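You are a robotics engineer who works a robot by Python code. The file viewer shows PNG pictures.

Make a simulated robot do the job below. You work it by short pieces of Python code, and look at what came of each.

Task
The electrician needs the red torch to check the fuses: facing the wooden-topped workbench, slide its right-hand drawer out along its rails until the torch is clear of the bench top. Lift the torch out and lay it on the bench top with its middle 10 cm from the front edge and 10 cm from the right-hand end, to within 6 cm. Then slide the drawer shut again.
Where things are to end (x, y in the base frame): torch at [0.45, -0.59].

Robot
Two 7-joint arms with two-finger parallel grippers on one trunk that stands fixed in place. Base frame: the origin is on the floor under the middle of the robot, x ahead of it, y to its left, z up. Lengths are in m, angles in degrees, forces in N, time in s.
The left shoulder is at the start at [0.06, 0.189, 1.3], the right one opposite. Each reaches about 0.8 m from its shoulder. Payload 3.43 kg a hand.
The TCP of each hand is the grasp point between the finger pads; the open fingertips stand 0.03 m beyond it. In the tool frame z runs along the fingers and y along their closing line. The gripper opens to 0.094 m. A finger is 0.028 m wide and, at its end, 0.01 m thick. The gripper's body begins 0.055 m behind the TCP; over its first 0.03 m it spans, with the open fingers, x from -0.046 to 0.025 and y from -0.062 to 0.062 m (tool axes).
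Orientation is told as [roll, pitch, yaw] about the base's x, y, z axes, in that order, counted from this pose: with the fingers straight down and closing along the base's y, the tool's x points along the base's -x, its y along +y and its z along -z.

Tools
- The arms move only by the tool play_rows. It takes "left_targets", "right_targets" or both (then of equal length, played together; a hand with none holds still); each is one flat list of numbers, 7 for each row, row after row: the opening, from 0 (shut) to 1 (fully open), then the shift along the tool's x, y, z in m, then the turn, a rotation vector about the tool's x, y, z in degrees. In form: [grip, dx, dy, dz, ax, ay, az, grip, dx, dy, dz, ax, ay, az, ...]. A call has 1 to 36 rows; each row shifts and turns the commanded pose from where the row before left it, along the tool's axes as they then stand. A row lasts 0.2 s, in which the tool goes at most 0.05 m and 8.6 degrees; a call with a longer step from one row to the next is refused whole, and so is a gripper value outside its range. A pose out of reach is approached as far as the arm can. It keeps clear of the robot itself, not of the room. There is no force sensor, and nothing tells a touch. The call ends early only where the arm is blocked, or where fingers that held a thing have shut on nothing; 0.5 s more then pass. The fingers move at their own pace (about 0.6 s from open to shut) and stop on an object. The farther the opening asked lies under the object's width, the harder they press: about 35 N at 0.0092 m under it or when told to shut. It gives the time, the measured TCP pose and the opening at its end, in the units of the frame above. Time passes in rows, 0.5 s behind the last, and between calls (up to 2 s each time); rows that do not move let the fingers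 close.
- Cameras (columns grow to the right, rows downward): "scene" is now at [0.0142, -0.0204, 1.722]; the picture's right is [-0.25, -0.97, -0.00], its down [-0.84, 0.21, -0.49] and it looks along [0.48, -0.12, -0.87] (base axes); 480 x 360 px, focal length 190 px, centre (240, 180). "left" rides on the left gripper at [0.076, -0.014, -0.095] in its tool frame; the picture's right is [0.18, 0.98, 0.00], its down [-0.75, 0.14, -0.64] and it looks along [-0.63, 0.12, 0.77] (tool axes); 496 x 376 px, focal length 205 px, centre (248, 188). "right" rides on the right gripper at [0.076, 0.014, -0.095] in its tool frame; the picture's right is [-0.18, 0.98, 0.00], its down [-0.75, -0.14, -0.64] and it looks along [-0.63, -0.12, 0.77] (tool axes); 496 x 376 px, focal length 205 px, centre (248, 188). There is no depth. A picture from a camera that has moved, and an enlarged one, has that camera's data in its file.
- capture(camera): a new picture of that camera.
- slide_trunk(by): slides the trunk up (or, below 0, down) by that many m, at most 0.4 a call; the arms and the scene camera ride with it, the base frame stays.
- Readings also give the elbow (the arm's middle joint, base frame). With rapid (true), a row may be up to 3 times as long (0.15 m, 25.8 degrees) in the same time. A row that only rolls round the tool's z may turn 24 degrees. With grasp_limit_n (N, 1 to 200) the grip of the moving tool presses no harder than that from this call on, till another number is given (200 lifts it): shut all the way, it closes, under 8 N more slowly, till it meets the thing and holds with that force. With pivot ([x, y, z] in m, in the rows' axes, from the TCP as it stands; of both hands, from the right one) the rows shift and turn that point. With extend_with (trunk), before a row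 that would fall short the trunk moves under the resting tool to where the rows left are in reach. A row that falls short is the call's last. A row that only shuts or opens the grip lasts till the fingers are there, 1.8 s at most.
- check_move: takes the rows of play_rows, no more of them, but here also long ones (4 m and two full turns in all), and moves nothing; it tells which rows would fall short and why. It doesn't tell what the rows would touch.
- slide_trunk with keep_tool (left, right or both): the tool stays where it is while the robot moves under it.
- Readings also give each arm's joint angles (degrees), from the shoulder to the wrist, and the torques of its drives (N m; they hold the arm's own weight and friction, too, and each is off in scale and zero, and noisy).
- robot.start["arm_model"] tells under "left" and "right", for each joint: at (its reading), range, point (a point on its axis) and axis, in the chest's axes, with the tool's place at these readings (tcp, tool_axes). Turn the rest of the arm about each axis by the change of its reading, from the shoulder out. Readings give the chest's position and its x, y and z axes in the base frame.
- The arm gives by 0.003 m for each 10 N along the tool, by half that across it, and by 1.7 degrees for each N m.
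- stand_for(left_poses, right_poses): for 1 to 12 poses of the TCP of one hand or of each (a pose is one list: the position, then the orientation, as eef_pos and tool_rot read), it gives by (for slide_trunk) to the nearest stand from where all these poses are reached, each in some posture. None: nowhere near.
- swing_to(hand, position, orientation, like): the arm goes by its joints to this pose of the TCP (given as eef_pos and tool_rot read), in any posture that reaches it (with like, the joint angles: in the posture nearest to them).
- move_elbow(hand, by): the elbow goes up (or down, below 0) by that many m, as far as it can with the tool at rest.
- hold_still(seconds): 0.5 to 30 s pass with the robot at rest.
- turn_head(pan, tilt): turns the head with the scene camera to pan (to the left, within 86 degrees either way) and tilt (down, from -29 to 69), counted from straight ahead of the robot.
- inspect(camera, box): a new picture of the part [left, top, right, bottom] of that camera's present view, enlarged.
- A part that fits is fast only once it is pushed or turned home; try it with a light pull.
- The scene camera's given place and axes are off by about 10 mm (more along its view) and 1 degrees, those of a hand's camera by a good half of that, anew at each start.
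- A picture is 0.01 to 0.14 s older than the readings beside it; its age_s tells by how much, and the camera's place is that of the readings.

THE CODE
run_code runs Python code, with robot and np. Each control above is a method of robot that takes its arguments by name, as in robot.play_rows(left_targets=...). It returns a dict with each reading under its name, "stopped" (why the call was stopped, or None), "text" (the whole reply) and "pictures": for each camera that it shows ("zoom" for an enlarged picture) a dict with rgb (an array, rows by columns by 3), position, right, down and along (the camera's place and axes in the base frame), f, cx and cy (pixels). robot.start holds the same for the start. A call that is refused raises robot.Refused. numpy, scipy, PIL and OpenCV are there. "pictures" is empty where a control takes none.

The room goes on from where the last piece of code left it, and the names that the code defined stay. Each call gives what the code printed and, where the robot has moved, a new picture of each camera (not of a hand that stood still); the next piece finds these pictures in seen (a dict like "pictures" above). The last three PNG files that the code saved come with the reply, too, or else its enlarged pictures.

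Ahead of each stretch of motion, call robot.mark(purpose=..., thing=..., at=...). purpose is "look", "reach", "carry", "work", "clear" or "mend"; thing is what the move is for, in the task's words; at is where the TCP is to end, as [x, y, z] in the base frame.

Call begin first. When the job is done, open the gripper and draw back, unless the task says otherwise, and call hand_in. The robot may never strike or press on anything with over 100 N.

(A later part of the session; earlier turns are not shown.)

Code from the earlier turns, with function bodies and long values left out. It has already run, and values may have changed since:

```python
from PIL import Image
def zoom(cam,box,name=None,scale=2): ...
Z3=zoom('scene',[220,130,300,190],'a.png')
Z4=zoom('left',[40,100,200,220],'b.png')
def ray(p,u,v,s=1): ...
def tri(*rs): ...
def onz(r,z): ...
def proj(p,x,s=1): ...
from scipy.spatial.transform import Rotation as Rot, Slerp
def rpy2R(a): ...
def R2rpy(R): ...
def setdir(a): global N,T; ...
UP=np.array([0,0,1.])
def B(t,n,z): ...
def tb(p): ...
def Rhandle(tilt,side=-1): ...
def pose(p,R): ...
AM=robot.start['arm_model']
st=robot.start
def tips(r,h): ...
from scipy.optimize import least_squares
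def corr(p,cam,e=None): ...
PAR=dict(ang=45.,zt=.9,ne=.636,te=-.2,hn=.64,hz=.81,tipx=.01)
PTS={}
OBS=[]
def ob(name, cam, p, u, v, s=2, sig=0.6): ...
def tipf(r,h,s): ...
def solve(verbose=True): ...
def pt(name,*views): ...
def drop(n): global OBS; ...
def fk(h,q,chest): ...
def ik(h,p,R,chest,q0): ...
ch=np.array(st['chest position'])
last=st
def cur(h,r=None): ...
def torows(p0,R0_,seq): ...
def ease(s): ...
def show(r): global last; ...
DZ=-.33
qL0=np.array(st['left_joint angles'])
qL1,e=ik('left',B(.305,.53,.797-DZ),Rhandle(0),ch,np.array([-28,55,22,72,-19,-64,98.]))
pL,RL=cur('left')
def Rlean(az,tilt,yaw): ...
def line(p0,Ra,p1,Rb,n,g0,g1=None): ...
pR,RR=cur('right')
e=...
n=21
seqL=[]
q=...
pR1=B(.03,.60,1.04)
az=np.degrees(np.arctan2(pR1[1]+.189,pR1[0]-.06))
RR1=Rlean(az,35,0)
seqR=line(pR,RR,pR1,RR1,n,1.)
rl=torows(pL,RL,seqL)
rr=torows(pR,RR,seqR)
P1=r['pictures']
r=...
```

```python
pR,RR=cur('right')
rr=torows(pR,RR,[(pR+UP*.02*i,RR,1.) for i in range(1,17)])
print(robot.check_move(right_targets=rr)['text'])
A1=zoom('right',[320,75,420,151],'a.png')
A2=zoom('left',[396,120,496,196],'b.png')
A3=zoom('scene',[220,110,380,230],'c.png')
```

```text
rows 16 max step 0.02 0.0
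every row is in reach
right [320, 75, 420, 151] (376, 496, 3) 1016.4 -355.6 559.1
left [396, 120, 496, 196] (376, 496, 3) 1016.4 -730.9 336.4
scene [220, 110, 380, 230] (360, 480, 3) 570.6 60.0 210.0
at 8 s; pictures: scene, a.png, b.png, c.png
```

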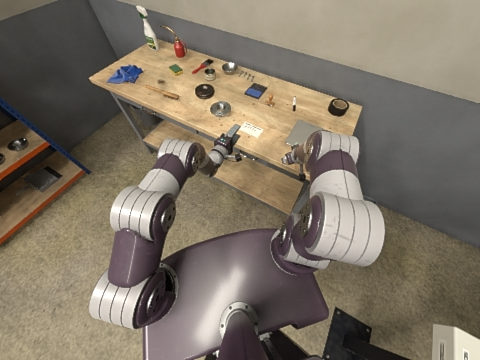

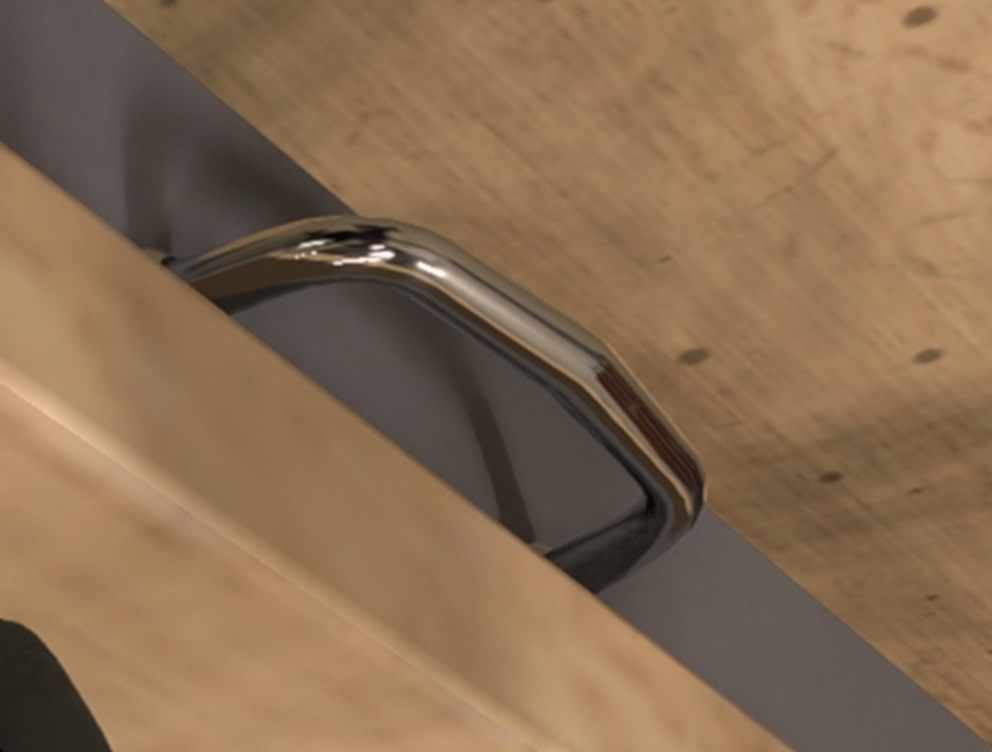

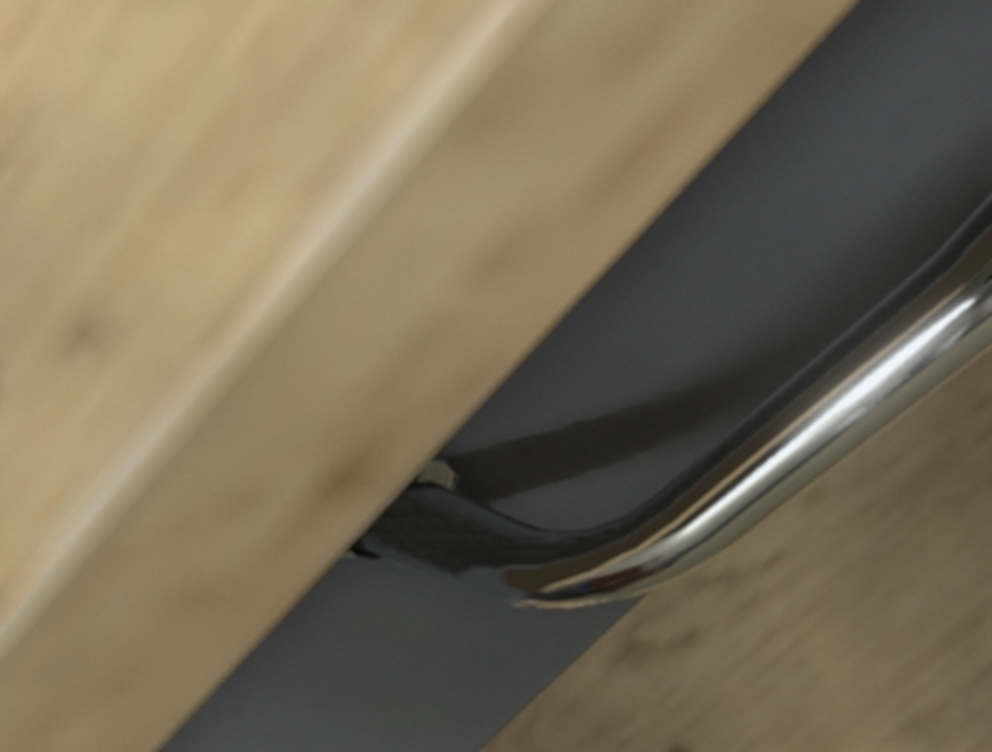

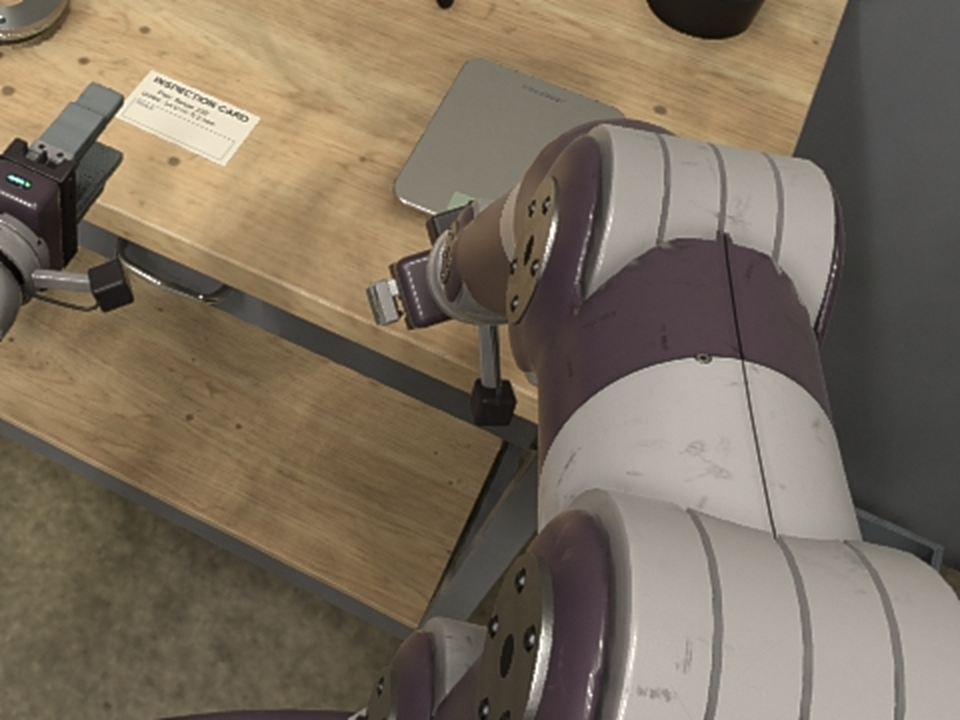

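```python
pt('mid',('scene',Z3,320,338),('right',A1,583,370),('left',A2,985,275,2,1.5))
ob('#bar','right',A1,583,370);ob('#bar','left',A2,985,275)
ob('#edge','right',A1,0,385);ob('#edge','right',A1,500,742);ob('#edge','left',A2,500,0);ob('#edge','left',A2,0,635)
ob('k1','right',A1,928,356);ob('k2','right',A1,694,357)
ob('#end','scene',A3,848,0);ob('#end','scene',A3,793,155)
ob('topcard','left',seen['left'],391.5,97,1);ob('topcard2','left',seen['left'],369.5,82,1)
solve()
zt=PAR['zt']
def onn(r,n):
    o,d=r;return o+d*(n-o@N)/(d@N)
print('under edge',tb(onn(ray(corr(A1,'right'),400,442,2),PAR['ne'])),tb(onn(ray(corr(A2,'left'),500,385,2),PAR['ne'])))
hz=PTS['mid'][2]
print('foot',tb(onz(ray(corr(A2,'left'),390,505,2),hz)),tb(onz(ray(corr(Z4,'left'),385,368,2),hz)))
```

```text
res tip scene 4.4
  res tip scene 3.9
  res tip scene 7.1
  res tip left 4.2
  res tip left 3.5
  res tip right 10.1
  res tip right 5.0
  res topcard scene 2.2
  res topcard left 6.8
  res topcard2 scene 2.2
  res topcard2 left 6.8
  res k1 scene 17.7
  res k1 left 14.1
  res k2 scene 22.1
  res k2 left 19.8
  res stamp scene 2.1
  res scale scene 2.0
  res topknot scene 3.5
  res topknot right 5.5
  res #edge scene 3.3
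  res #edge scene 6.6
  res #edge left 5.8
  res #edge left 10.5
  res #edge left 3.9
  res #edge right 2.7
  res #edge right 2.3
  res #end right 3.7
  res #end right 5.7
  res #bar scene 2.2
  res #bar left 2.9
  res mid scene 7.0
  res mid right 5.9
  res mid left 6.9
  res #bar right 3.9
  res #bar left 4.5
  res #edge right 11.7
  res #edge right 10.5
  res #edge left 2.6
  res k1 right 17.3
  res k2 right 22.2
  res #end scene 5.0
  res #end scene 6.5
  res topcard left 4.9
  res topcard2 left 5.6
{'ang': (48.6553, 0.2454), 'zt': (0.9361, 0.0021), 'ne': (0.6304, 0.0019), 'te': (-0.2223, 0.0036), 'hn': (0.5768, 0.0036), 'hz': (0.9404, 0.0049), 'tipx': (-0.0073, 0.0017)}
topcard [0.2581 0.7296 0.9362]
topcard2 [0.254  0.8    0.9358]
k1 [0.2544 0.5819 0.8085]
k2 [0.2235 0.6002 0.8095]
stamp [0.3001 0.9948 1.0149]
bend [0.2295 0.6321 0.8828]
scale [0.123  0.84   0.8553]
topknot [1.0646 0.8621 0.9353]
mid [0.2886 0.6734 0.7741]
scene [ 0.0125 -0.0152 -0.0104] [ 1.2459 -0.9799 -1.3247]
left [-0.0139  0.0142  0.0135] [-2.5839 -0.0127 -1.4448]
right [-0.016   0.0195 -0.0192] [ 2.2072  4.2245 -2.0975]
under edge [0.1648 0.6304 0.88  ] [0.288  0.6304 0.9074]
foot [0.3515 0.741  0.7741] [0.2194 0.7867 0.7741]
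at 8 s; pictures: none, as the robot has not moved
```

```python
OBS[:]=[o for o in OBS if not(isinstance(o[0],str) and o[0] in('k1','k2') and o[1]=='right')]
solve()
print('under edge',tb(onn(ray(corr(A1,'right'),400,442,2),PAR['ne'])),tb(onn(ray(corr(A2,'left'),500,385,2),PAR['ne'])))
hz=PTS['mid'][2]
print('foot',tb(onz(ray(corr(A2,'left'),390,505,2),hz)),tb(onz(ray(corr(Z4,'left'),385,368,2),hz)))
```

```text
{'ang': (45.1074, 0.2577), 'zt': (0.9, 0.0024), 'ne': (0.6407, 0.002), 'te': (-0.1966, 0.0038), 'hn': (0.653, 0.0076), 'hz': (0.8016, 0.0106), 'tipx': (0.013, 0.0018)}
topcard [0.2794 0.7425 0.9   ]
topcard2 [0.2761 0.8174 0.9   ]
k1 [0.3151 0.82   0.2745]
k2 [0.247  0.8486 0.2633]
stamp [0.3383 1.0342 0.9642]
bend [0.2455 0.6534 0.8072]
scale [0.1214 0.7841 0.9052]
topknot [1.1196 0.8689 0.8999]
mid [0.2966 0.6539 0.8   ]
scene [-0.     -0.0012 -0.0161] [0.8621 1.0043 0.6087]
left [-0.0054  0.0029 -0.0039] [-0.0564 -0.283   0.0347]
right [ 0.0033 -0.0023 -0.0114] [ 0.0639  0.3063 -0.3123]
under edge [0.2209 0.6407 0.8626] [0.3155 0.6407 0.8633]
foot [0.3589 0.6928 0.8   ] [0.2306 0.6986 0.8   ]
at 8 s; pictures: none, as the robot has not moved
```

```python
robot.mark(purpose='reach',thing='right-hand drawer',at=[float(v) for v in B(.305,.53,.80)])
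r=robot.move_elbow(hand='right',by=.08);show(r)
r=robot.slide_trunk(by=float(.80-cur('left')[0][2]),keep_tool='right');show(r)
print(tb(cur('left')[0]),tb(cur('right')[0]))
```

```text
None
time_s: 9.3
left_eef_pos: [0.5896, -0.1572, 1.1032]
left_tool_rot: [-89.9, 0.0, 44.8]
left_opening: 0.0481
left_joint angles: [-27.7, 58.9, 29.8, 68.7, -18.9, -68.4, 97.1]
left_joint torques: [0.58, -17.94, -10.4, -2.72, 0.34, -1.09, 0.08]
left_elbow: [0.3228, 0.0506, 1.3417]
right_eef_pos: [0.4426, -0.4022, 1.0423]
right_tool_rot: [-18.7, -30.0, 5.0]
right_opening: 0.0941
right_joint angles: [29.1, -6.7, 94.1, 59.5, -2.3, -1.9, -26.9]
right_joint torques: [-0.25, -8.3, -11.72, -5.19, -0.06, -0.86, -0.13]
right_elbow: [0.1824, -0.2596, 1.4174]
right hand out of reach, approached as far as the arm can: row 1
trunk travel left (down, up): [-0.862, 0.128]
chest position: [0.0021, -0.0024, 1.2896]
chest axes: [[1.0, 0.0, -0.0017], [0.0, 1.0, 0.0012], [0.0017, -0.0012, 1.0]]
head pan, tilt: [-14.2, 60.4]
None
time_s: 11.3
left_eef_pos: [0.5886, -0.158, 1.0744]
left_tool_rot: [-89.9, 0.0, 44.8]
left_opening: 0.0481
left_joint angles: [-27.6, 61.1, 31.4, 65.0, -18.9, -68.6, 97.1]
left_joint torques: [0.62, -17.87, -10.28, -2.65, 0.33, -1.1, 0.09]
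left_elbow: [0.3236, 0.0533, 1.3141]
right_eef_pos: [0.4431, -0.4025, 1.0432]
right_tool_rot: [-18.7, -30.0, 5.0]
right_opening: 0.0941
right_joint angles: [29.1, -9.0, 93.0, 61.5, -2.8, -0.5, -26.4]
right_joint torques: [-0.26, -8.0, -11.81, -5.39, -0.04, -0.85, -0.11]
right_elbow: [0.1799, -0.2538, 1.4176]
right hand out of reach, approached as far as the arm can: row 1
trunk travel left (down, up): [-0.849, 0.141]
chest position: [0.0014, -0.0018, 1.2769]
chest axes: [[1.0, 0.0, -0.0017], [0.0, 1.0, 0.0012], [0.0017, -0.0012, 1.0]]
head pan, tilt: [-14.2, 60.4]
[0.3035 0.5285 1.0744] [0.0276 0.598  1.0432]
at 11 s; pictures: scene, left
```

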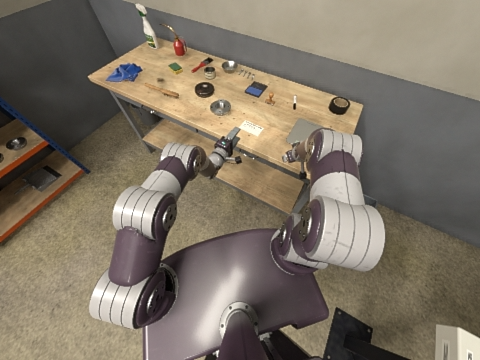

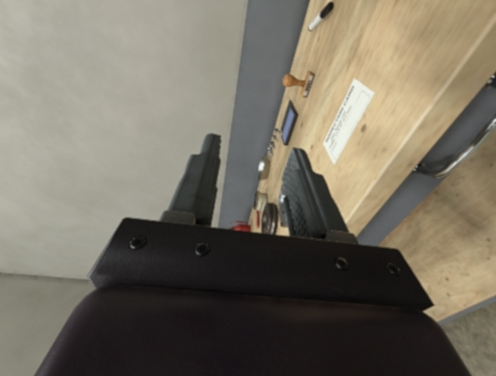

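```python
D=.295
pR,RR=cur('right');pg=B(.06,.60,1.03+D);az=np.degrees(np.arctan2(pg[1]+.189,pg[0]-.06));Rg=Rlean(az,35,0)
q,e=ik('right',pg,Rg,np.array(last['chest position']),np.array([27,-3,35,85,0,35,-27.]));print(q,e)
robot.mark(purpose='reach',thing='right-hand drawer',at=[float(v) for v in pg])
r=robot.swing_to(hand='right',position=[float(v) for v in pg],orientation=[float(v) for v in R2rpy(Rg)],like=[float(v) for v in q]);show(r)
if cur('right')[0][2]>1.31:
    robot.mark(purpose='reach',thing='right-hand drawer',at=[float(v) for v in cur('left')[0]-UP*D])
    r=robot.slide_trunk(by=-D);show(r)
print(tb(cur('left')[0]),tb(cur('right')[0]))
```

```text
[ 25.2108  -9.6999  34.2916  87.9805   0.0214  32.5437 -25.213 ] 1.6168746518018007e-05
None
time_s: 13.2
left_eef_pos: [0.5887, -0.158, 1.0743]
left_tool_rot: [-89.9, 0.0, 44.8]
left_opening: 0.0481
left_joint angles: [-27.6, 61.2, 31.3, 65.0, -18.9, -68.5, 97.1]
left_joint torques: [0.84, -18.32, -10.22, -2.41, 0.33, -1.09, 0.07]
left_elbow: [0.3222, 0.0529, 1.3126]
right_eef_pos: [0.4681, -0.3818, 1.3264]
right_tool_rot: [-16.8, -31.3, 4.6]
right_opening: 0.0941
right_joint angles: [25.1, -18.9, 51.1, 75.5, -0.2, 37.2, -24.9]
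right_joint torques: [-0.02, -6.43, -11.76, -7.0, 0.02, -0.77, -0.16]
right_elbow: [0.1151, -0.2144, 1.5453]
trunk travel left (down, up): [-0.849, 0.141]
chest position: [0.0013, -0.0016, 1.2769]
chest axes: [[1.0, 0.0, -0.0015], [0.0, 1.0, 0.001], [0.0015, -0.001, 1.0]]
head pan, tilt: [-14.2, 60.4]
None
time_s: 18.6
left_eef_pos: [0.5882, -0.1571, 0.7795]
left_tool_rot: [-89.9, 0.0, 44.8]
left_opening: 0.0481
left_joint angles: [-27.6, 61.4, 31.7, 64.2, -19.0, -68.4, 97.2]
left_joint torques: [0.66, -17.49, -10.41, -2.85, 0.3, -1.18, 0.08]
left_elbow: [0.3232, 0.0515, 1.0161]
right_eef_pos: [0.4674, -0.3815, 1.032]
right_tool_rot: [-16.6, -31.2, 4.6]
right_opening: 0.0941
right_joint angles: [25.1, -19.0, 51.2, 75.9, -0.3, 36.8, -24.8]
right_joint torques: [-0.16, -6.44, -11.45, -6.67, -0.02, -0.97, -0.15]
right_elbow: [0.1183, -0.213, 1.2495]
trunk travel left (down, up): [-0.554, 0.436]
chest position: [0.0009, -0.0012, 0.9851]
chest axes: [[1.0, 0.0, -0.0015], [0.0, 1.0, 0.001], [0.0015, -0.001, 1.0]]
head pan, tilt: [-14.2, 60.4]
[0.3038 0.5276 0.7795] [0.0596 0.6004 1.032 ]
at 19 s; pictures: scene, right, left
```

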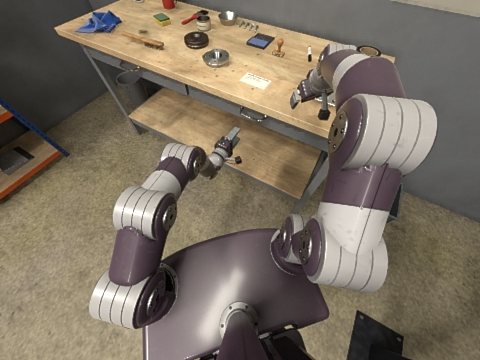

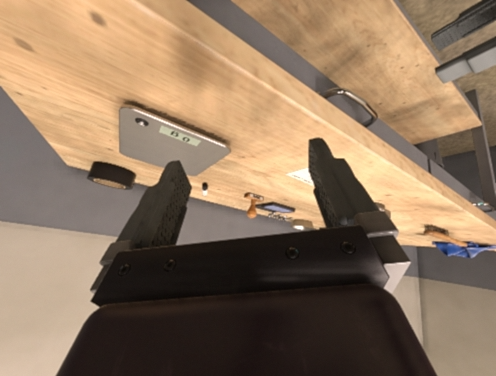

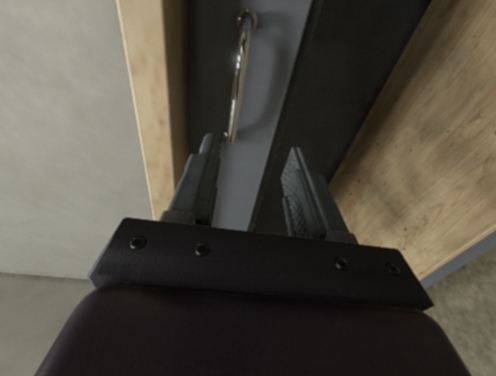

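```python
r3=last
B1=zoom('left',[140,0,340,152],'a.png')
B2=zoom('scene',[210,90,290,150],'b.png')
B3=zoom('scene',[130,50,350,215],'c.png')
for p,c in ((B1,'left'),(B2,'scene')):
    print(proj(corr(p,c),PTS['mid'],2),[proj(corr(p,c),q,2) for q in tips(last,'left')])
```

```text
left [140, 0, 340, 152] (376, 496, 3) 508.2 267.8 465.1
scene [210, 90, 290, 150] (360, 480, 3) 1141.3 180.0 540.0
scene [130, 50, 350, 215] (360, 480, 3) 415.0 240.0 283.6
[481.896  483.6708] [array([776.7082, 789.1337]), array([388.6396, 726.0995])]
[473.8549 332.6829] [array([335.1125, 574.2433]), array([335.2321, 464.7123])]
at 19 s; pictures: a.png, b.png, c.png
```

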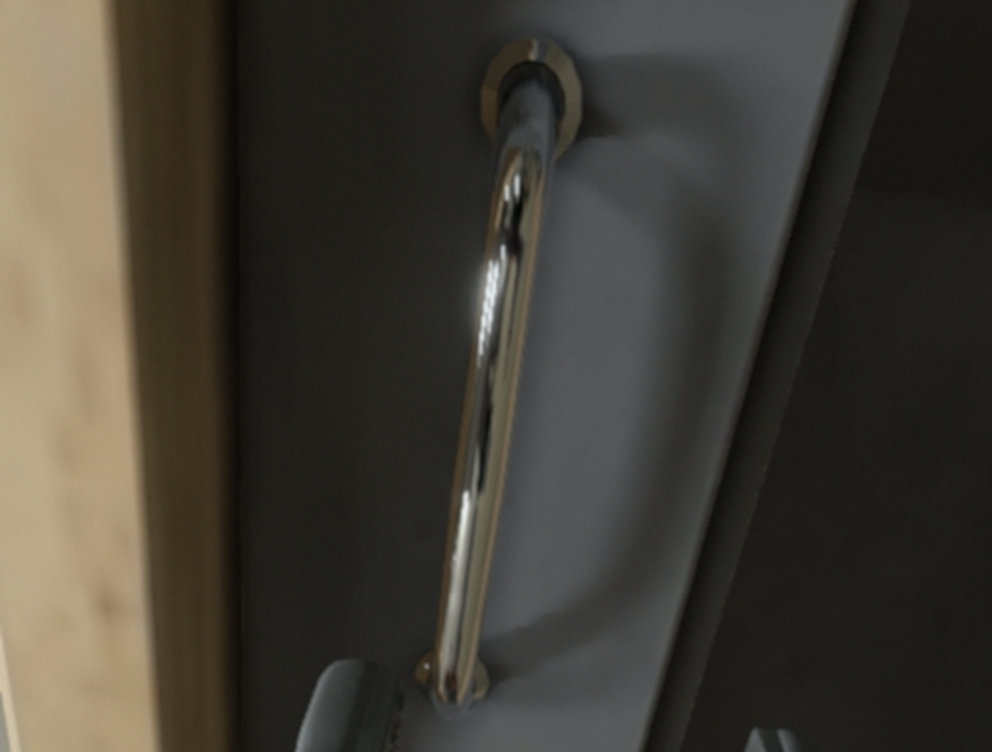

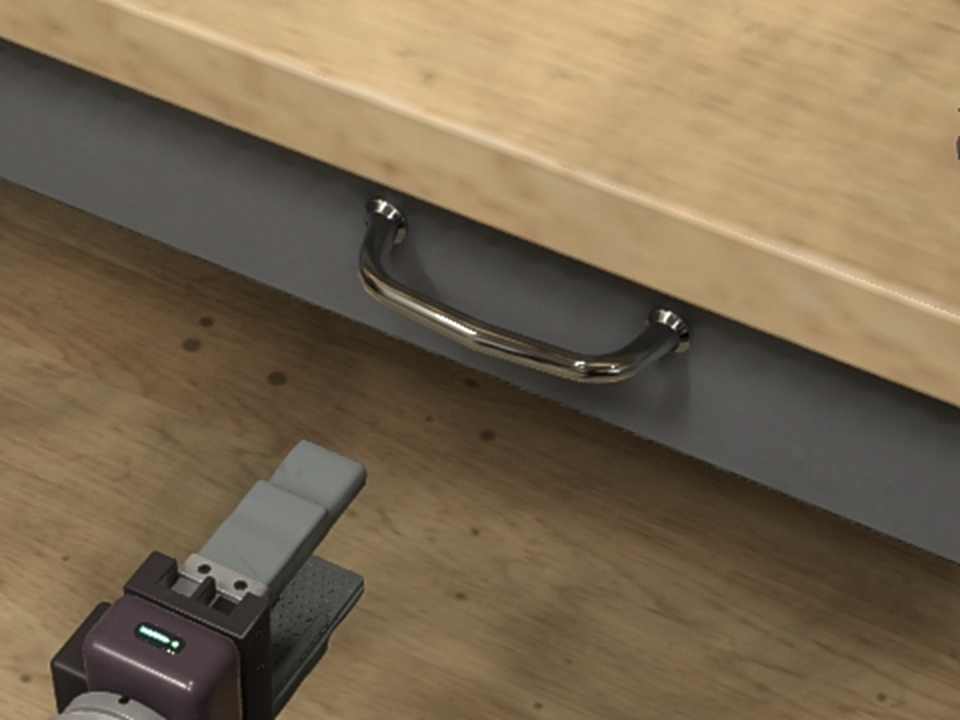

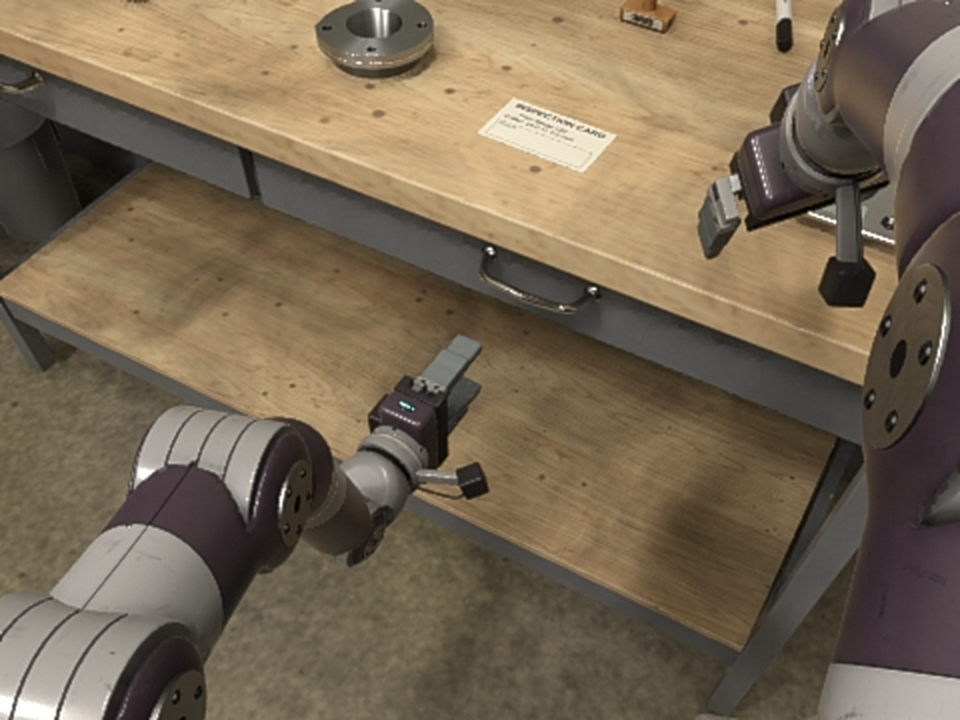

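```python
ob('mid','scene',B2,474,335);ob('#bar','scene',B2,474,335);ob('#bar','left',B1,477,485)
pt('footR',('scene',B2,668,331),('left',B1,531,98),('left',Z4,385,368,2,1.5))
pt('footL',('scene',B2,386,220),('left',B1,452,678))
ob('#edge','scene',B2,300,71);ob('#edge','scene',B2,900,288)
pL,RL=cur('left');qq=tips(last,'left')[1];ob(lambda P:qq,'scene',B2,335,461)
solve()
m=tb(PTS['mid']);tH=(tb(PTS['footR'])[0]+tb(PTS['footL'])[0])/2;G=B(tH,m[1]-.002,m[2]);print(G,tb(G))
assert tb(PTS['footR'])[1]-tb(G)[1]>.038
a=tb(pL);g=tb(G);n=10;sl=Slerp([0,1],Rot.from_matrix([RL,Rhandle(0)]));seq=[]
for i in range(1,n+1):
    s=ease(i/n);w=ease(i/n/.65);seq.append((B(a[0]+(g[0]-a[0])*w,a[1]+(g[1]-a[1])*s,a[2]+(g[2]-a[2])*w),sl(s).as_matrix(),.5))
rl=torows(pL,RL,seq);c=robot.check_move(left_targets=rl)['text'];print(c)
if 'every row' in c:
    robot.mark(purpose='reach',thing='right-hand drawer',at=[float(v) for v in G])
    r=robot.play_rows(left_targets=rl);show(r);print(tb(cur('left')[0]))
    if np.linalg.norm(cur('left')[0]-G)<.005:
        r=robot.play_rows(left_targets=[0.]*7);show(r)
        B4=zoom('scene',[210,90,290,150],'b.png')
```

```text
{'ang': (45.1483, 0.2407), 'zt': (0.8997, 0.0021), 'ne': (0.6404, 0.0019), 'te': (-0.1975, 0.0036), 'hn': (0.6529, 0.0021), 'hz': (0.8008, 0.0012), 'tipx': (0.0136, 0.0016)}
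topcard [0.2782 0.742  0.8997]
topcard2 [0.2748 0.8168 0.8998]
k1 [0.3145 0.8204 0.2715]
k2 [0.2461 0.8488 0.2607]
stamp [0.337  1.0336 0.9639]
bend [0.2445 0.6528 0.8071]
scale [0.1206 0.7836 0.905 ]
topknot [1.1185 0.8684 0.8996]
mid [0.2957 0.6536 0.7995]
footR [0.2311 0.6936 0.8008]
footL [0.3593 0.6923 0.8004]
scene [ 0.0001 -0.0012 -0.0168] [0.8216 0.9966 0.588 ]
left [-0.0052  0.0025 -0.0047] [-0.0468 -0.2463  0.0982]
right [ 0.0031 -0.0027 -0.0117] [ 0.0911  0.3323 -0.3347]
[ 0.6701 -0.2503  0.7995] [0.2952 0.6516 0.7995]
rows 10 max step 0.0188 0.05
every row is in reach
None
time_s: 21.0
left_eef_pos: [0.672, -0.249, 0.7982]
left_tool_rot: [-90.0, -0.1, 45.3]
left_opening: 0.0481
left_joint angles: [-32.2, 89.1, 6.2, 32.0, -20.2, -39.1, 105.8]
left_joint torques: [0.96, -21.05, -12.06, -4.21, 0.51, -1.12, 0.05]
left_elbow: [0.3259, 0.0214, 0.9354]
right_eef_pos: [0.4686, -0.3801, 1.0308]
right_tool_rot: [-16.6, -31.2, 4.6]
right_opening: 0.0941
right_joint angles: [25.2, -19.0, 51.3, 75.9, -0.2, 36.7, -25.0]
right_joint torques: [-0.25, -6.4, -11.83, -7.01, -0.06, -0.87, -0.12]
right_elbow: [0.1183, -0.213, 1.2495]
left joints allow a turn about the tool's z of: [280.0, -60.0]
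trunk travel left (down, up): [-0.554, 0.436]
chest position: [0.0012, -0.0015, 0.9851]
chest axes: [[1.0, 0.0, -0.0018], [0.0, 1.0, 0.0013], [0.0018, -0.0013, 1.0]]
head pan, tilt: [-14.2, 60.4]
[0.2974 0.652  0.7982]
None
time_s: 21.8
left_eef_pos: [0.6709, -0.2492, 0.7987]
left_tool_rot: [-89.7, -0.1, 45.2]
left_opening: 0.0148
left_joint angles: [-32.2, 89.0, 6.4, 32.2, -20.2, -39.2, 105.8]
left_joint torques: [1.39, -24.51, -14.39, -5.8, 0.94, -1.74, -0.09]
left_elbow: [0.3222, 0.0234, 0.9395]
right_eef_pos: [0.4688, -0.3802, 1.0307]
right_tool_rot: [-16.6, -31.2, 4.6]
right_opening: 0.0941
right_joint angles: [25.2, -19.0, 51.2, 76.0, -0.2, 36.7, -25.0]
right_joint torques: [-0.25, -6.67, -11.61, -6.85, -0.06, -0.86, -0.15]
right_elbow: [0.1183, -0.213, 1.2495]
left joints allow a turn about the tool's z of: [280.0, -60.0]
trunk travel left (down, up): [-0.554, 0.436]
chest position: [0.0014, -0.0017, 0.985]
chest axes: [[1.0, 0.0, -0.0021], [0.0, 1.0, 0.0015], [0.0021, -0.0015, 1.0]]
head pan, tilt: [-14.2, 60.4]
scene [210, 90, 290, 150] (360, 480, 3) 1141.3 180.0 540.0
at 22 s; pictures: scene, left, b.png
```

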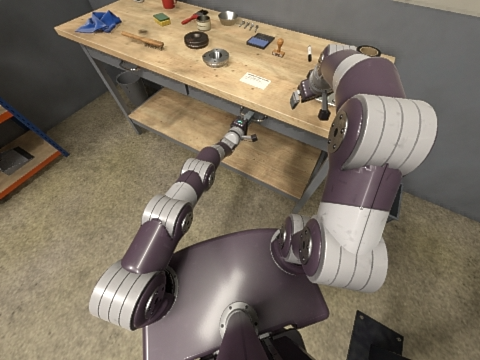

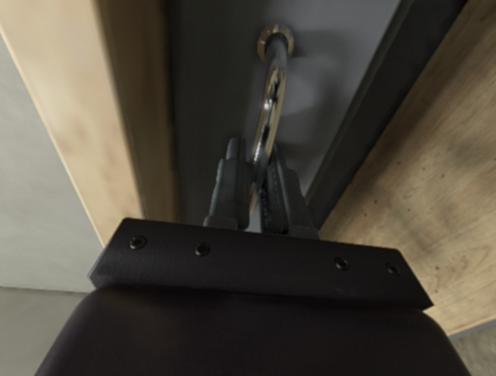

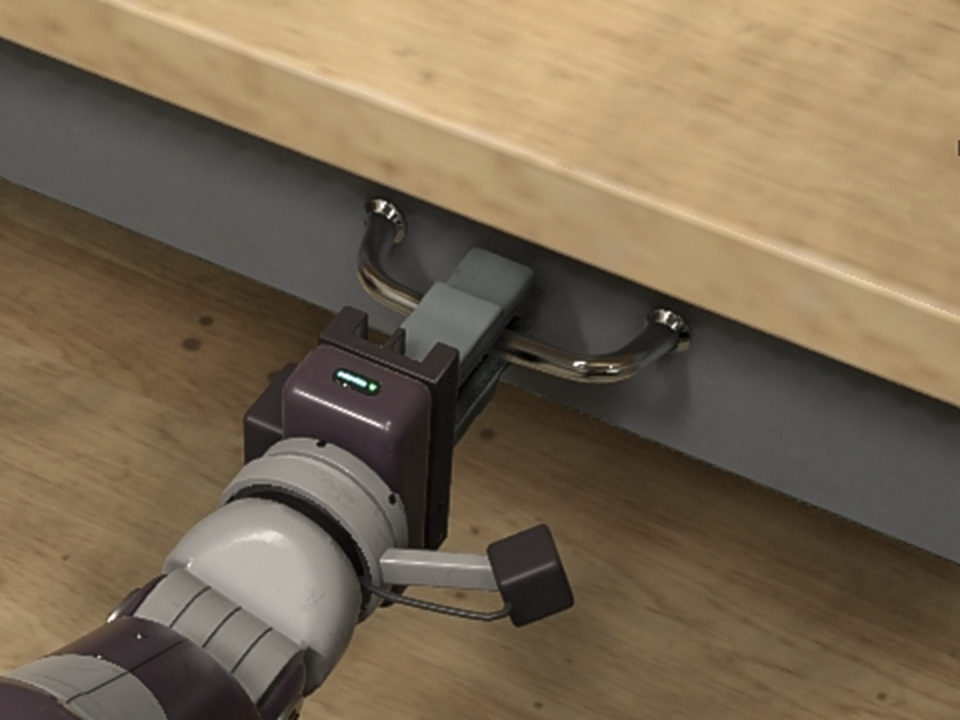

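```python
rG=last;pG,RG=cur('left')
rl=torows(pG,Rhandle(0),line(pG,Rhandle(0),pG-N*.24,Rhandle(0),18,0.));c=robot.check_move(left_targets=rl)['text'];print(c)
if 'every row' in c:
    robot.mark(purpose='work',thing='right-hand drawer',at=[float(v) for v in pG-N*.24])
    r=robot.play_rows(left_targets=rl);show(r);print(tb(cur('left')[0]))
    C1=zoom('scene',[150,70,350,220],'a.png')
```

```text
rows 18 max step 0.0199 0.0
every row is in reach
None
time_s: 25.7
left_eef_pos: [0.5025, -0.0804, 0.7987]
left_tool_rot: [-89.5, -0.1, 45.4]
left_opening: 0.0111
left_joint angles: [-23.1, 42.3, 47.2, 86.6, -21.4, -86.0, 91.3]
left_joint torques: [-2.26, -17.99, -10.3, -1.37, -1.79, -3.01, 0.09]
left_elbow: [0.3072, 0.0841, 1.07]
right_eef_pos: [0.4672, -0.3809, 1.0299]
right_tool_rot: [-16.6, -31.2, 4.6]
right_opening: 0.0941
right_joint angles: [25.3, -19.1, 51.3, 76.1, 0.0, 36.7, -25.2]
right_joint torques: [-0.25, -6.89, -11.88, -6.81, -0.07, -0.84, -0.11]
right_elbow: [0.1183, -0.213, 1.2495]
left joints allow a turn about the tool's z of: [260.0, -80.0]
trunk travel left (down, up): [-0.554, 0.436]
chest position: [0.0029, -0.0009, 0.9855]
chest axes: [[1.0, 0.0, -0.0035], [0.0, 1.0, 0.0007], [0.0035, -0.0007, 1.0]]
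head pan, tilt: [-14.2, 60.4]
[0.2974 0.4129 0.7987]
scene [150, 70, 350, 220] (360, 480, 3) 456.5 216.0 264.0
at 26 s; pictures: scene, left, a.png
```

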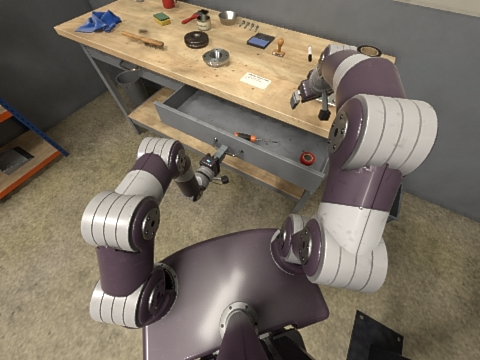

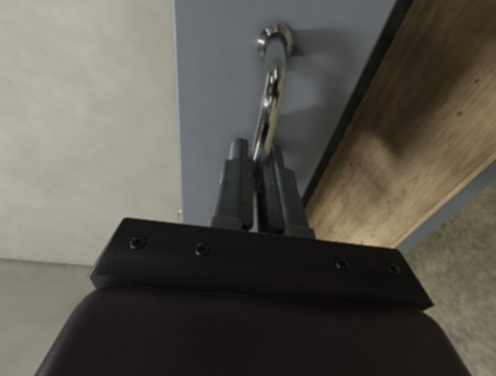

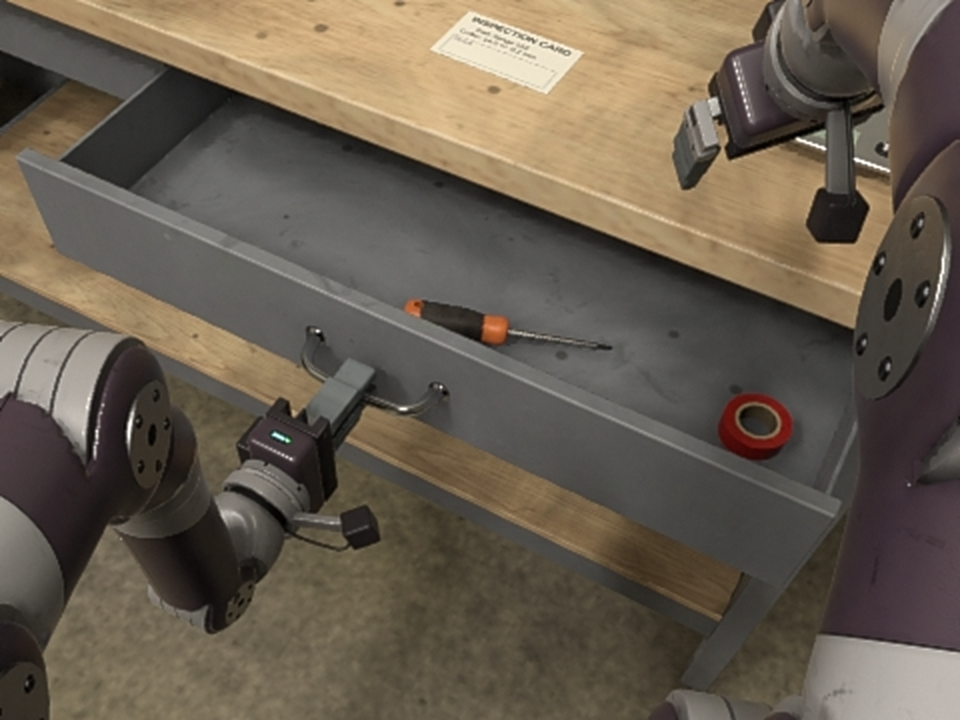

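```python
C2=zoom('right',[200,0,496,224],'b.png')
c=corr(C1,'scene')
print('front top corners',tb(onn(ray(c,18,156,2),.454)),tb(onn(ray(c,834,516,2),.454)),'bottom',tb(onn(ray(c,780,586,2),.454)))
for nm,u,v in [('vis back',500,195),('vis front',560,390),('screwdriver',455,322),('tape',755,440)]: print(nm,tb(onz(ray(c,u,v,2),.76)))
cs=corr(seen['scene'],'scene')
for u,v in [(280,230),(310,272),(328,312),(240,231)]: print('chest',tb(onz(ray(cs,u,v),.86)),onz(ray(cs,u,v),.86))
q=np.array(last['left_joint angles'])
for n in (.36,.31,.28,.25):
    q,e=ik('left',B(.297,n,.8),Rhandle(0),np.array(last['chest position']),q);print(n,q.round(0),e,fk('left',q,np.array(last['chest position']))[2][5])
```

```text
right [200, 0, 496, 224] (376, 496, 3) 344.3 80.4 315.0
front top corners [0.6698 0.454  0.8701] [-0.0942  0.454   0.8682] bottom [-0.0936  0.454   0.7565]
vis back [0.3198 0.7517 0.76  ]
vis front [0.1497 0.5449 0.76  ]
screwdriver [0.274  0.5693 0.76  ]
tape [-0.026   0.5812  0.76  ]
chest [-0.0371  0.2164  0.86  ] [ 0.1273 -0.1789  0.86  ]
chest [-0.1525  0.1523  0.86  ] [ 0.0004 -0.2155  0.86  ]
chest [-0.2204  0.0892  0.86  ] [-0.0922 -0.2191  0.86  ]
chest [0.0648 0.1546 0.86  ] [ 0.1553 -0.0631  0.86  ]
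0.36 [-19.  39.  52.  93. -26. -94.  88.] 1.747319711046479e-05 [0.3194 0.1012 0.8001]
0.31 [ -13.   36.   57.   99.  -32. -100.   84.] 2.0972845624556582e-05 [0.2839 0.1365 0.8001]
0.28 [  -9.   34.   60.  101.  -37. -103.   81.] 1.7625565103274404e-05 [0.2627 0.1577 0.8001]
0.25 [  -3.   33.   63.  103.  -43. -105.   76.] 2.39603678896955e-05 [0.2414 0.1788 0.8001]
at 26 s; pictures: b.png
```

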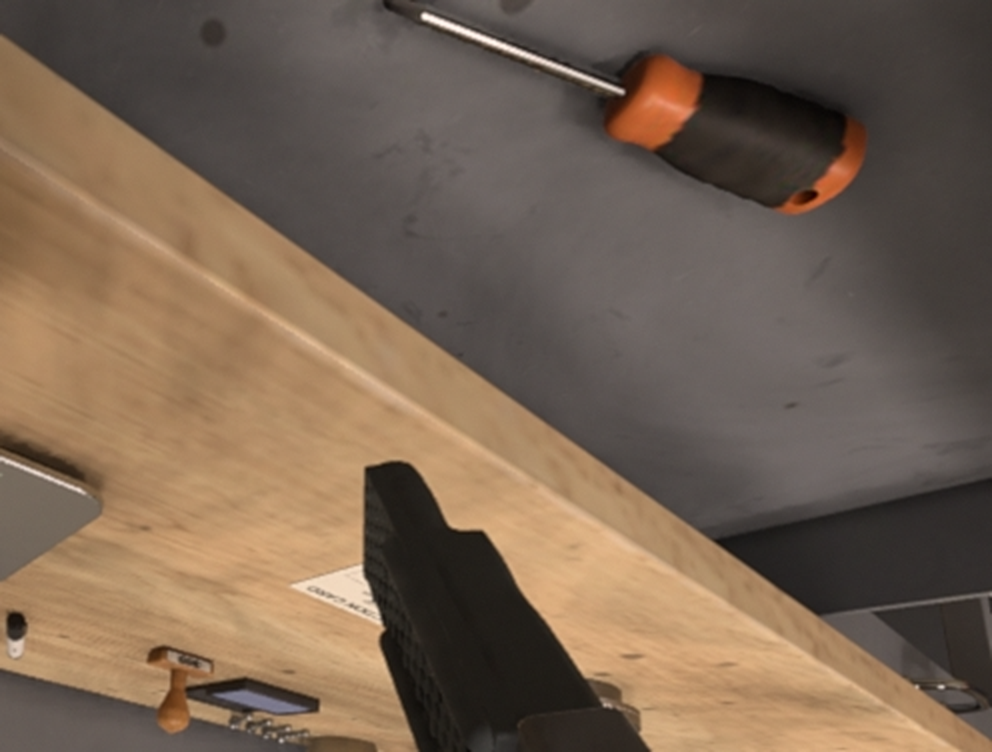

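```python
def bright(p,name,g=.55):
    a=(255*(p['rgb']/255.)**g).astype(np.uint8);im=Image.fromarray(a);im.resize((im.width*2,im.height*2),Image.LANCZOS).save(name)
C3=zoom('scene',[155,75,255,150]);bright(C3,'a.png')
C4=zoom('scene',[240,105,340,180]);bright(C4,'b.png')
c=corr(C2,'right')
for u,v in [(0,0),(400,0),(700,0),(991,0),(991,200),(991,480)]: print(tb(onz(ray(c,u,v,2),.77)))
print(tb(tri(ray(c,390,5,2),ray(corr(C1,'scene'),611,347,2))[0]),tb(tri(ray(c,213,32,2),ray(corr(C1,'scene'),673,334,2))[0]))
```

```text
scene [155, 75, 255, 150] (360, 480, 3) 913.0 408.0 504.0
scene [240, 105, 340, 180] (360, 480, 3) 913.0 0.0 360.0
[0.0073 0.7016 0.77  ]
[0.1268 0.6109 0.77  ]
[0.2056 0.5511 0.77  ]
[0.2747 0.4987 0.77  ]
[0.3694 0.5152 0.77  ]
[0.6345 0.5614 0.77  ]
[0.1311 0.6201 0.7559] [0.0866 0.6748 0.7457]
at 26 s; pictures: a.png, b.png
```

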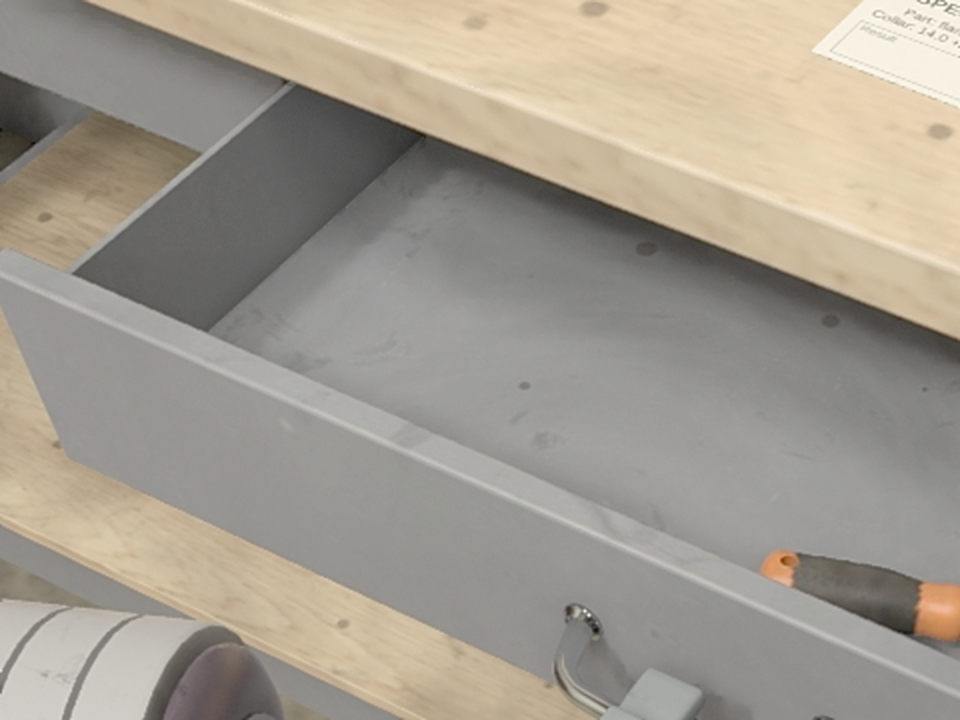

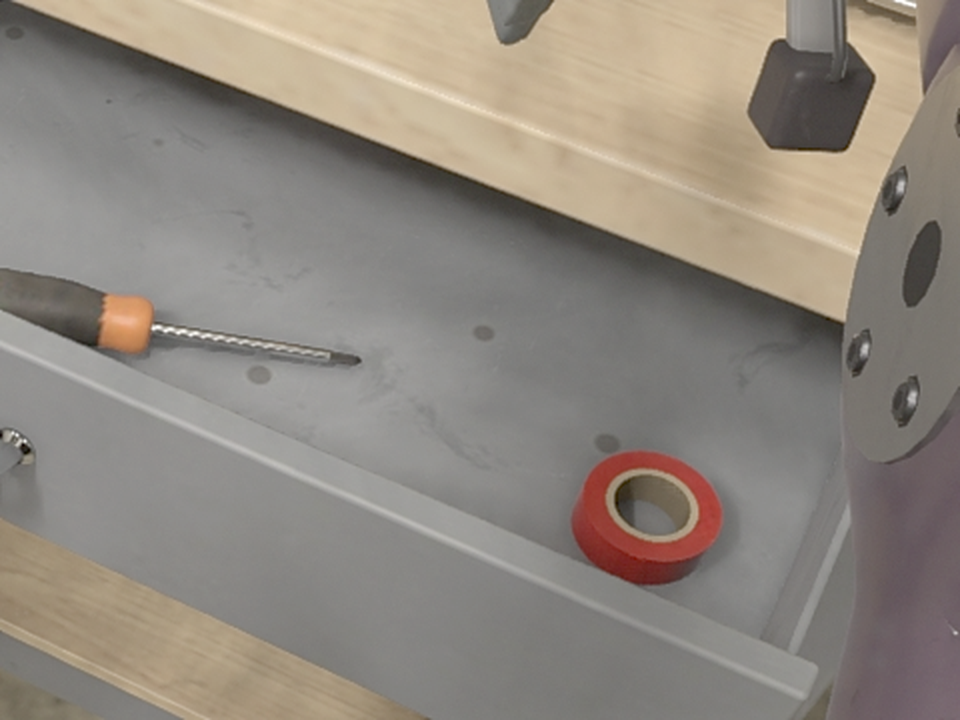

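```python
p,R=cur('left');pe=pG-N*.34+T*.002
rl=torows(pG-N*.24,Rhandle(0),line(pG-N*.24,Rhandle(0),pe,Rhandle(0),11,0.));c=robot.check_move(left_targets=rl)['text'];print(c)
if 'every row' in c:
    robot.mark(purpose='work',thing='right-hand drawer',at=[float(v) for v in pe])
    r=robot.play_rows(left_targets=rl);show(r);print(tb(cur('left')[0]))
    C1=zoom('scene',[140,70,350,228],'a.png')
```

```text
rows 11 max step 0.0136 0.0
every row is in reach
None
time_s: 28.1
left_eef_pos: [0.4322, -0.0106, 0.7986]
left_tool_rot: [-89.7, 0.0, 45.1]
left_opening: 0.0111
left_joint angles: [-13.5, 35.3, 57.1, 98.6, -31.8, -99.0, 84.1]
left_joint torques: [-0.06, -15.72, -8.66, 0.25, -0.67, -3.23, 0.12]
left_elbow: [0.3023, 0.1332, 1.0705]
right_eef_pos: [0.467, -0.381, 1.03]
right_tool_rot: [-16.6, -31.2, 4.6]
right_opening: 0.0941
right_joint angles: [25.2, -19.0, 51.2, 76.0, -0.1, 36.7, -25.1]
right_joint torques: [-0.22, -6.7, -11.66, -6.9, -0.06, -0.9, -0.13]
right_elbow: [0.1183, -0.213, 1.2495]
left joints allow a turn about the tool's z of: [260.0, -90.0]
trunk travel left (down, up): [-0.554, 0.436]
chest position: [0.0019, -0.0, 0.9849]
chest axes: [[1.0, 0.0, -0.0029], [0.0, 1.0, 0.0009], [0.0029, -0.0009, 1.0]]
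head pan, tilt: [-14.2, 60.4]
[0.2973 0.3139 0.7986]
scene [140, 70, 350, 228] (360, 480, 3) 433.4 228.6 250.6
at 28 s; pictures: scene, left, a.png
```

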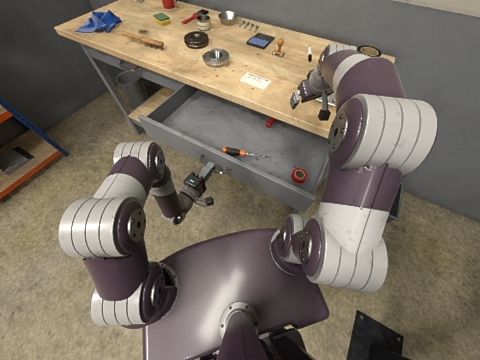

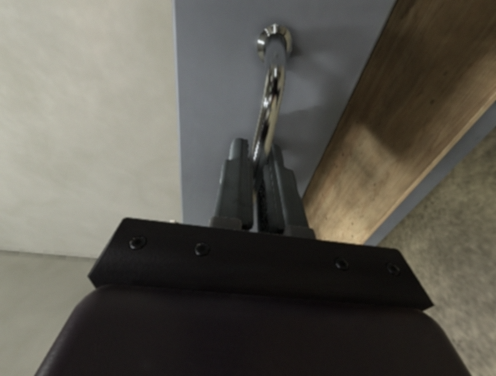

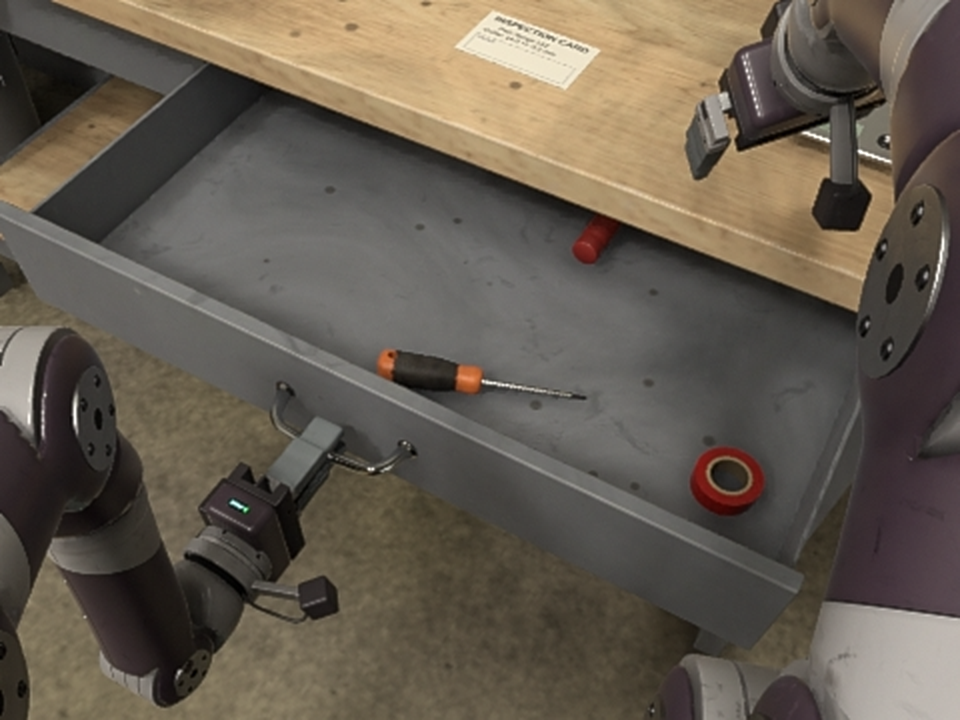

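```python
C5=zoom('scene',[230,95,310,155],'a.png')
C6=zoom('scene',[240,160,400,280],'b.png')
c=corr(C1,'scene')
print('tail',tb(onz(ray(c,586,252,2),.763)),tb(onz(ray(c,610,220,2),.763)))
print('front corners',tb(onn(ray(c,797,590,2),.355)),tb(onn(ray(c,753,648,2),.355)))
chn=np.array(last['chest position']);q=np.array(last['left_joint angles'])
for n in (.28,.25,.22,.19,.16,.13):
    q,e=ik('left',B(.297,n,.8),Rhandle(0),chn,q);print(n,q.round(0),round(e,2),fk('left',q,chn)[2][5])
p,R=cur('left')
print(robot.check_move(left_targets=torows(p,R,[(p-N*.02*i,R,0.) for i in range(1,11)]))['text'])
print([tb(x) for x in fk('right',last['right_joint angles'],chn)[2]])
```

```text
scene [230, 95, 310, 155] (360, 480, 3) 1141.3 60.0 510.0
scene [240, 160, 400, 280] (360, 480, 3) 570.6 0.0 60.0
tail [0.2109 0.6905 0.763 ] [0.2091 0.7477 0.763 ]
front corners [-0.0929  0.355   0.8743] [-0.0957  0.355   0.7653]
0.28 [  -9.   34.   60.  101.  -37. -103.   81.] 0.0 [0.2627 0.1577 0.8001]
0.25 [  -4.   33.   63.  103.  -43. -105.   77.] 0.0 [0.2414 0.1788 0.8001]
0.22 [   3.   32.   66.  105.  -51. -105.   72.] 0.0 [0.2201 0.2    0.8001]
0.19 [  13.   31.   69.  106.  -60. -104.   67.] 0.0 [0.1989 0.2212 0.8001]
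0.16 [  24.   31.   71.  107.  -71. -100.   63.] 0.0 [0.1776 0.2423 0.8001]
0.13 [ 37.  31.  73. 107. -83. -94.  60.] 0.0 [0.1563 0.2635 0.8001]
rows 10 max step 0.02 0.0
left hand would fall short: row 7, 8, 9, 10 (row 7: the arm would meet the robot's body; short by 0.015 m and 0.0 degrees; the last pose is in reach with the trunk moved by 0.05 m; with extend_with the robot looks for a place from which the rows are in reach)
[array([-0.0904,  0.1746,  0.8856]), array([-0.0905,  0.1744,  0.9856]), array([-0.1079,  0.1253,  1.1356]), array([-0.0696,  0.2324,  1.2517]), array([-0.0383,  0.32  ,  1.2578]), array([0.0205, 0.4847, 1.2008]), array([0.0339, 0.5227, 1.1435])]
at 28 s; pictures: scene, a.png, b.png
```

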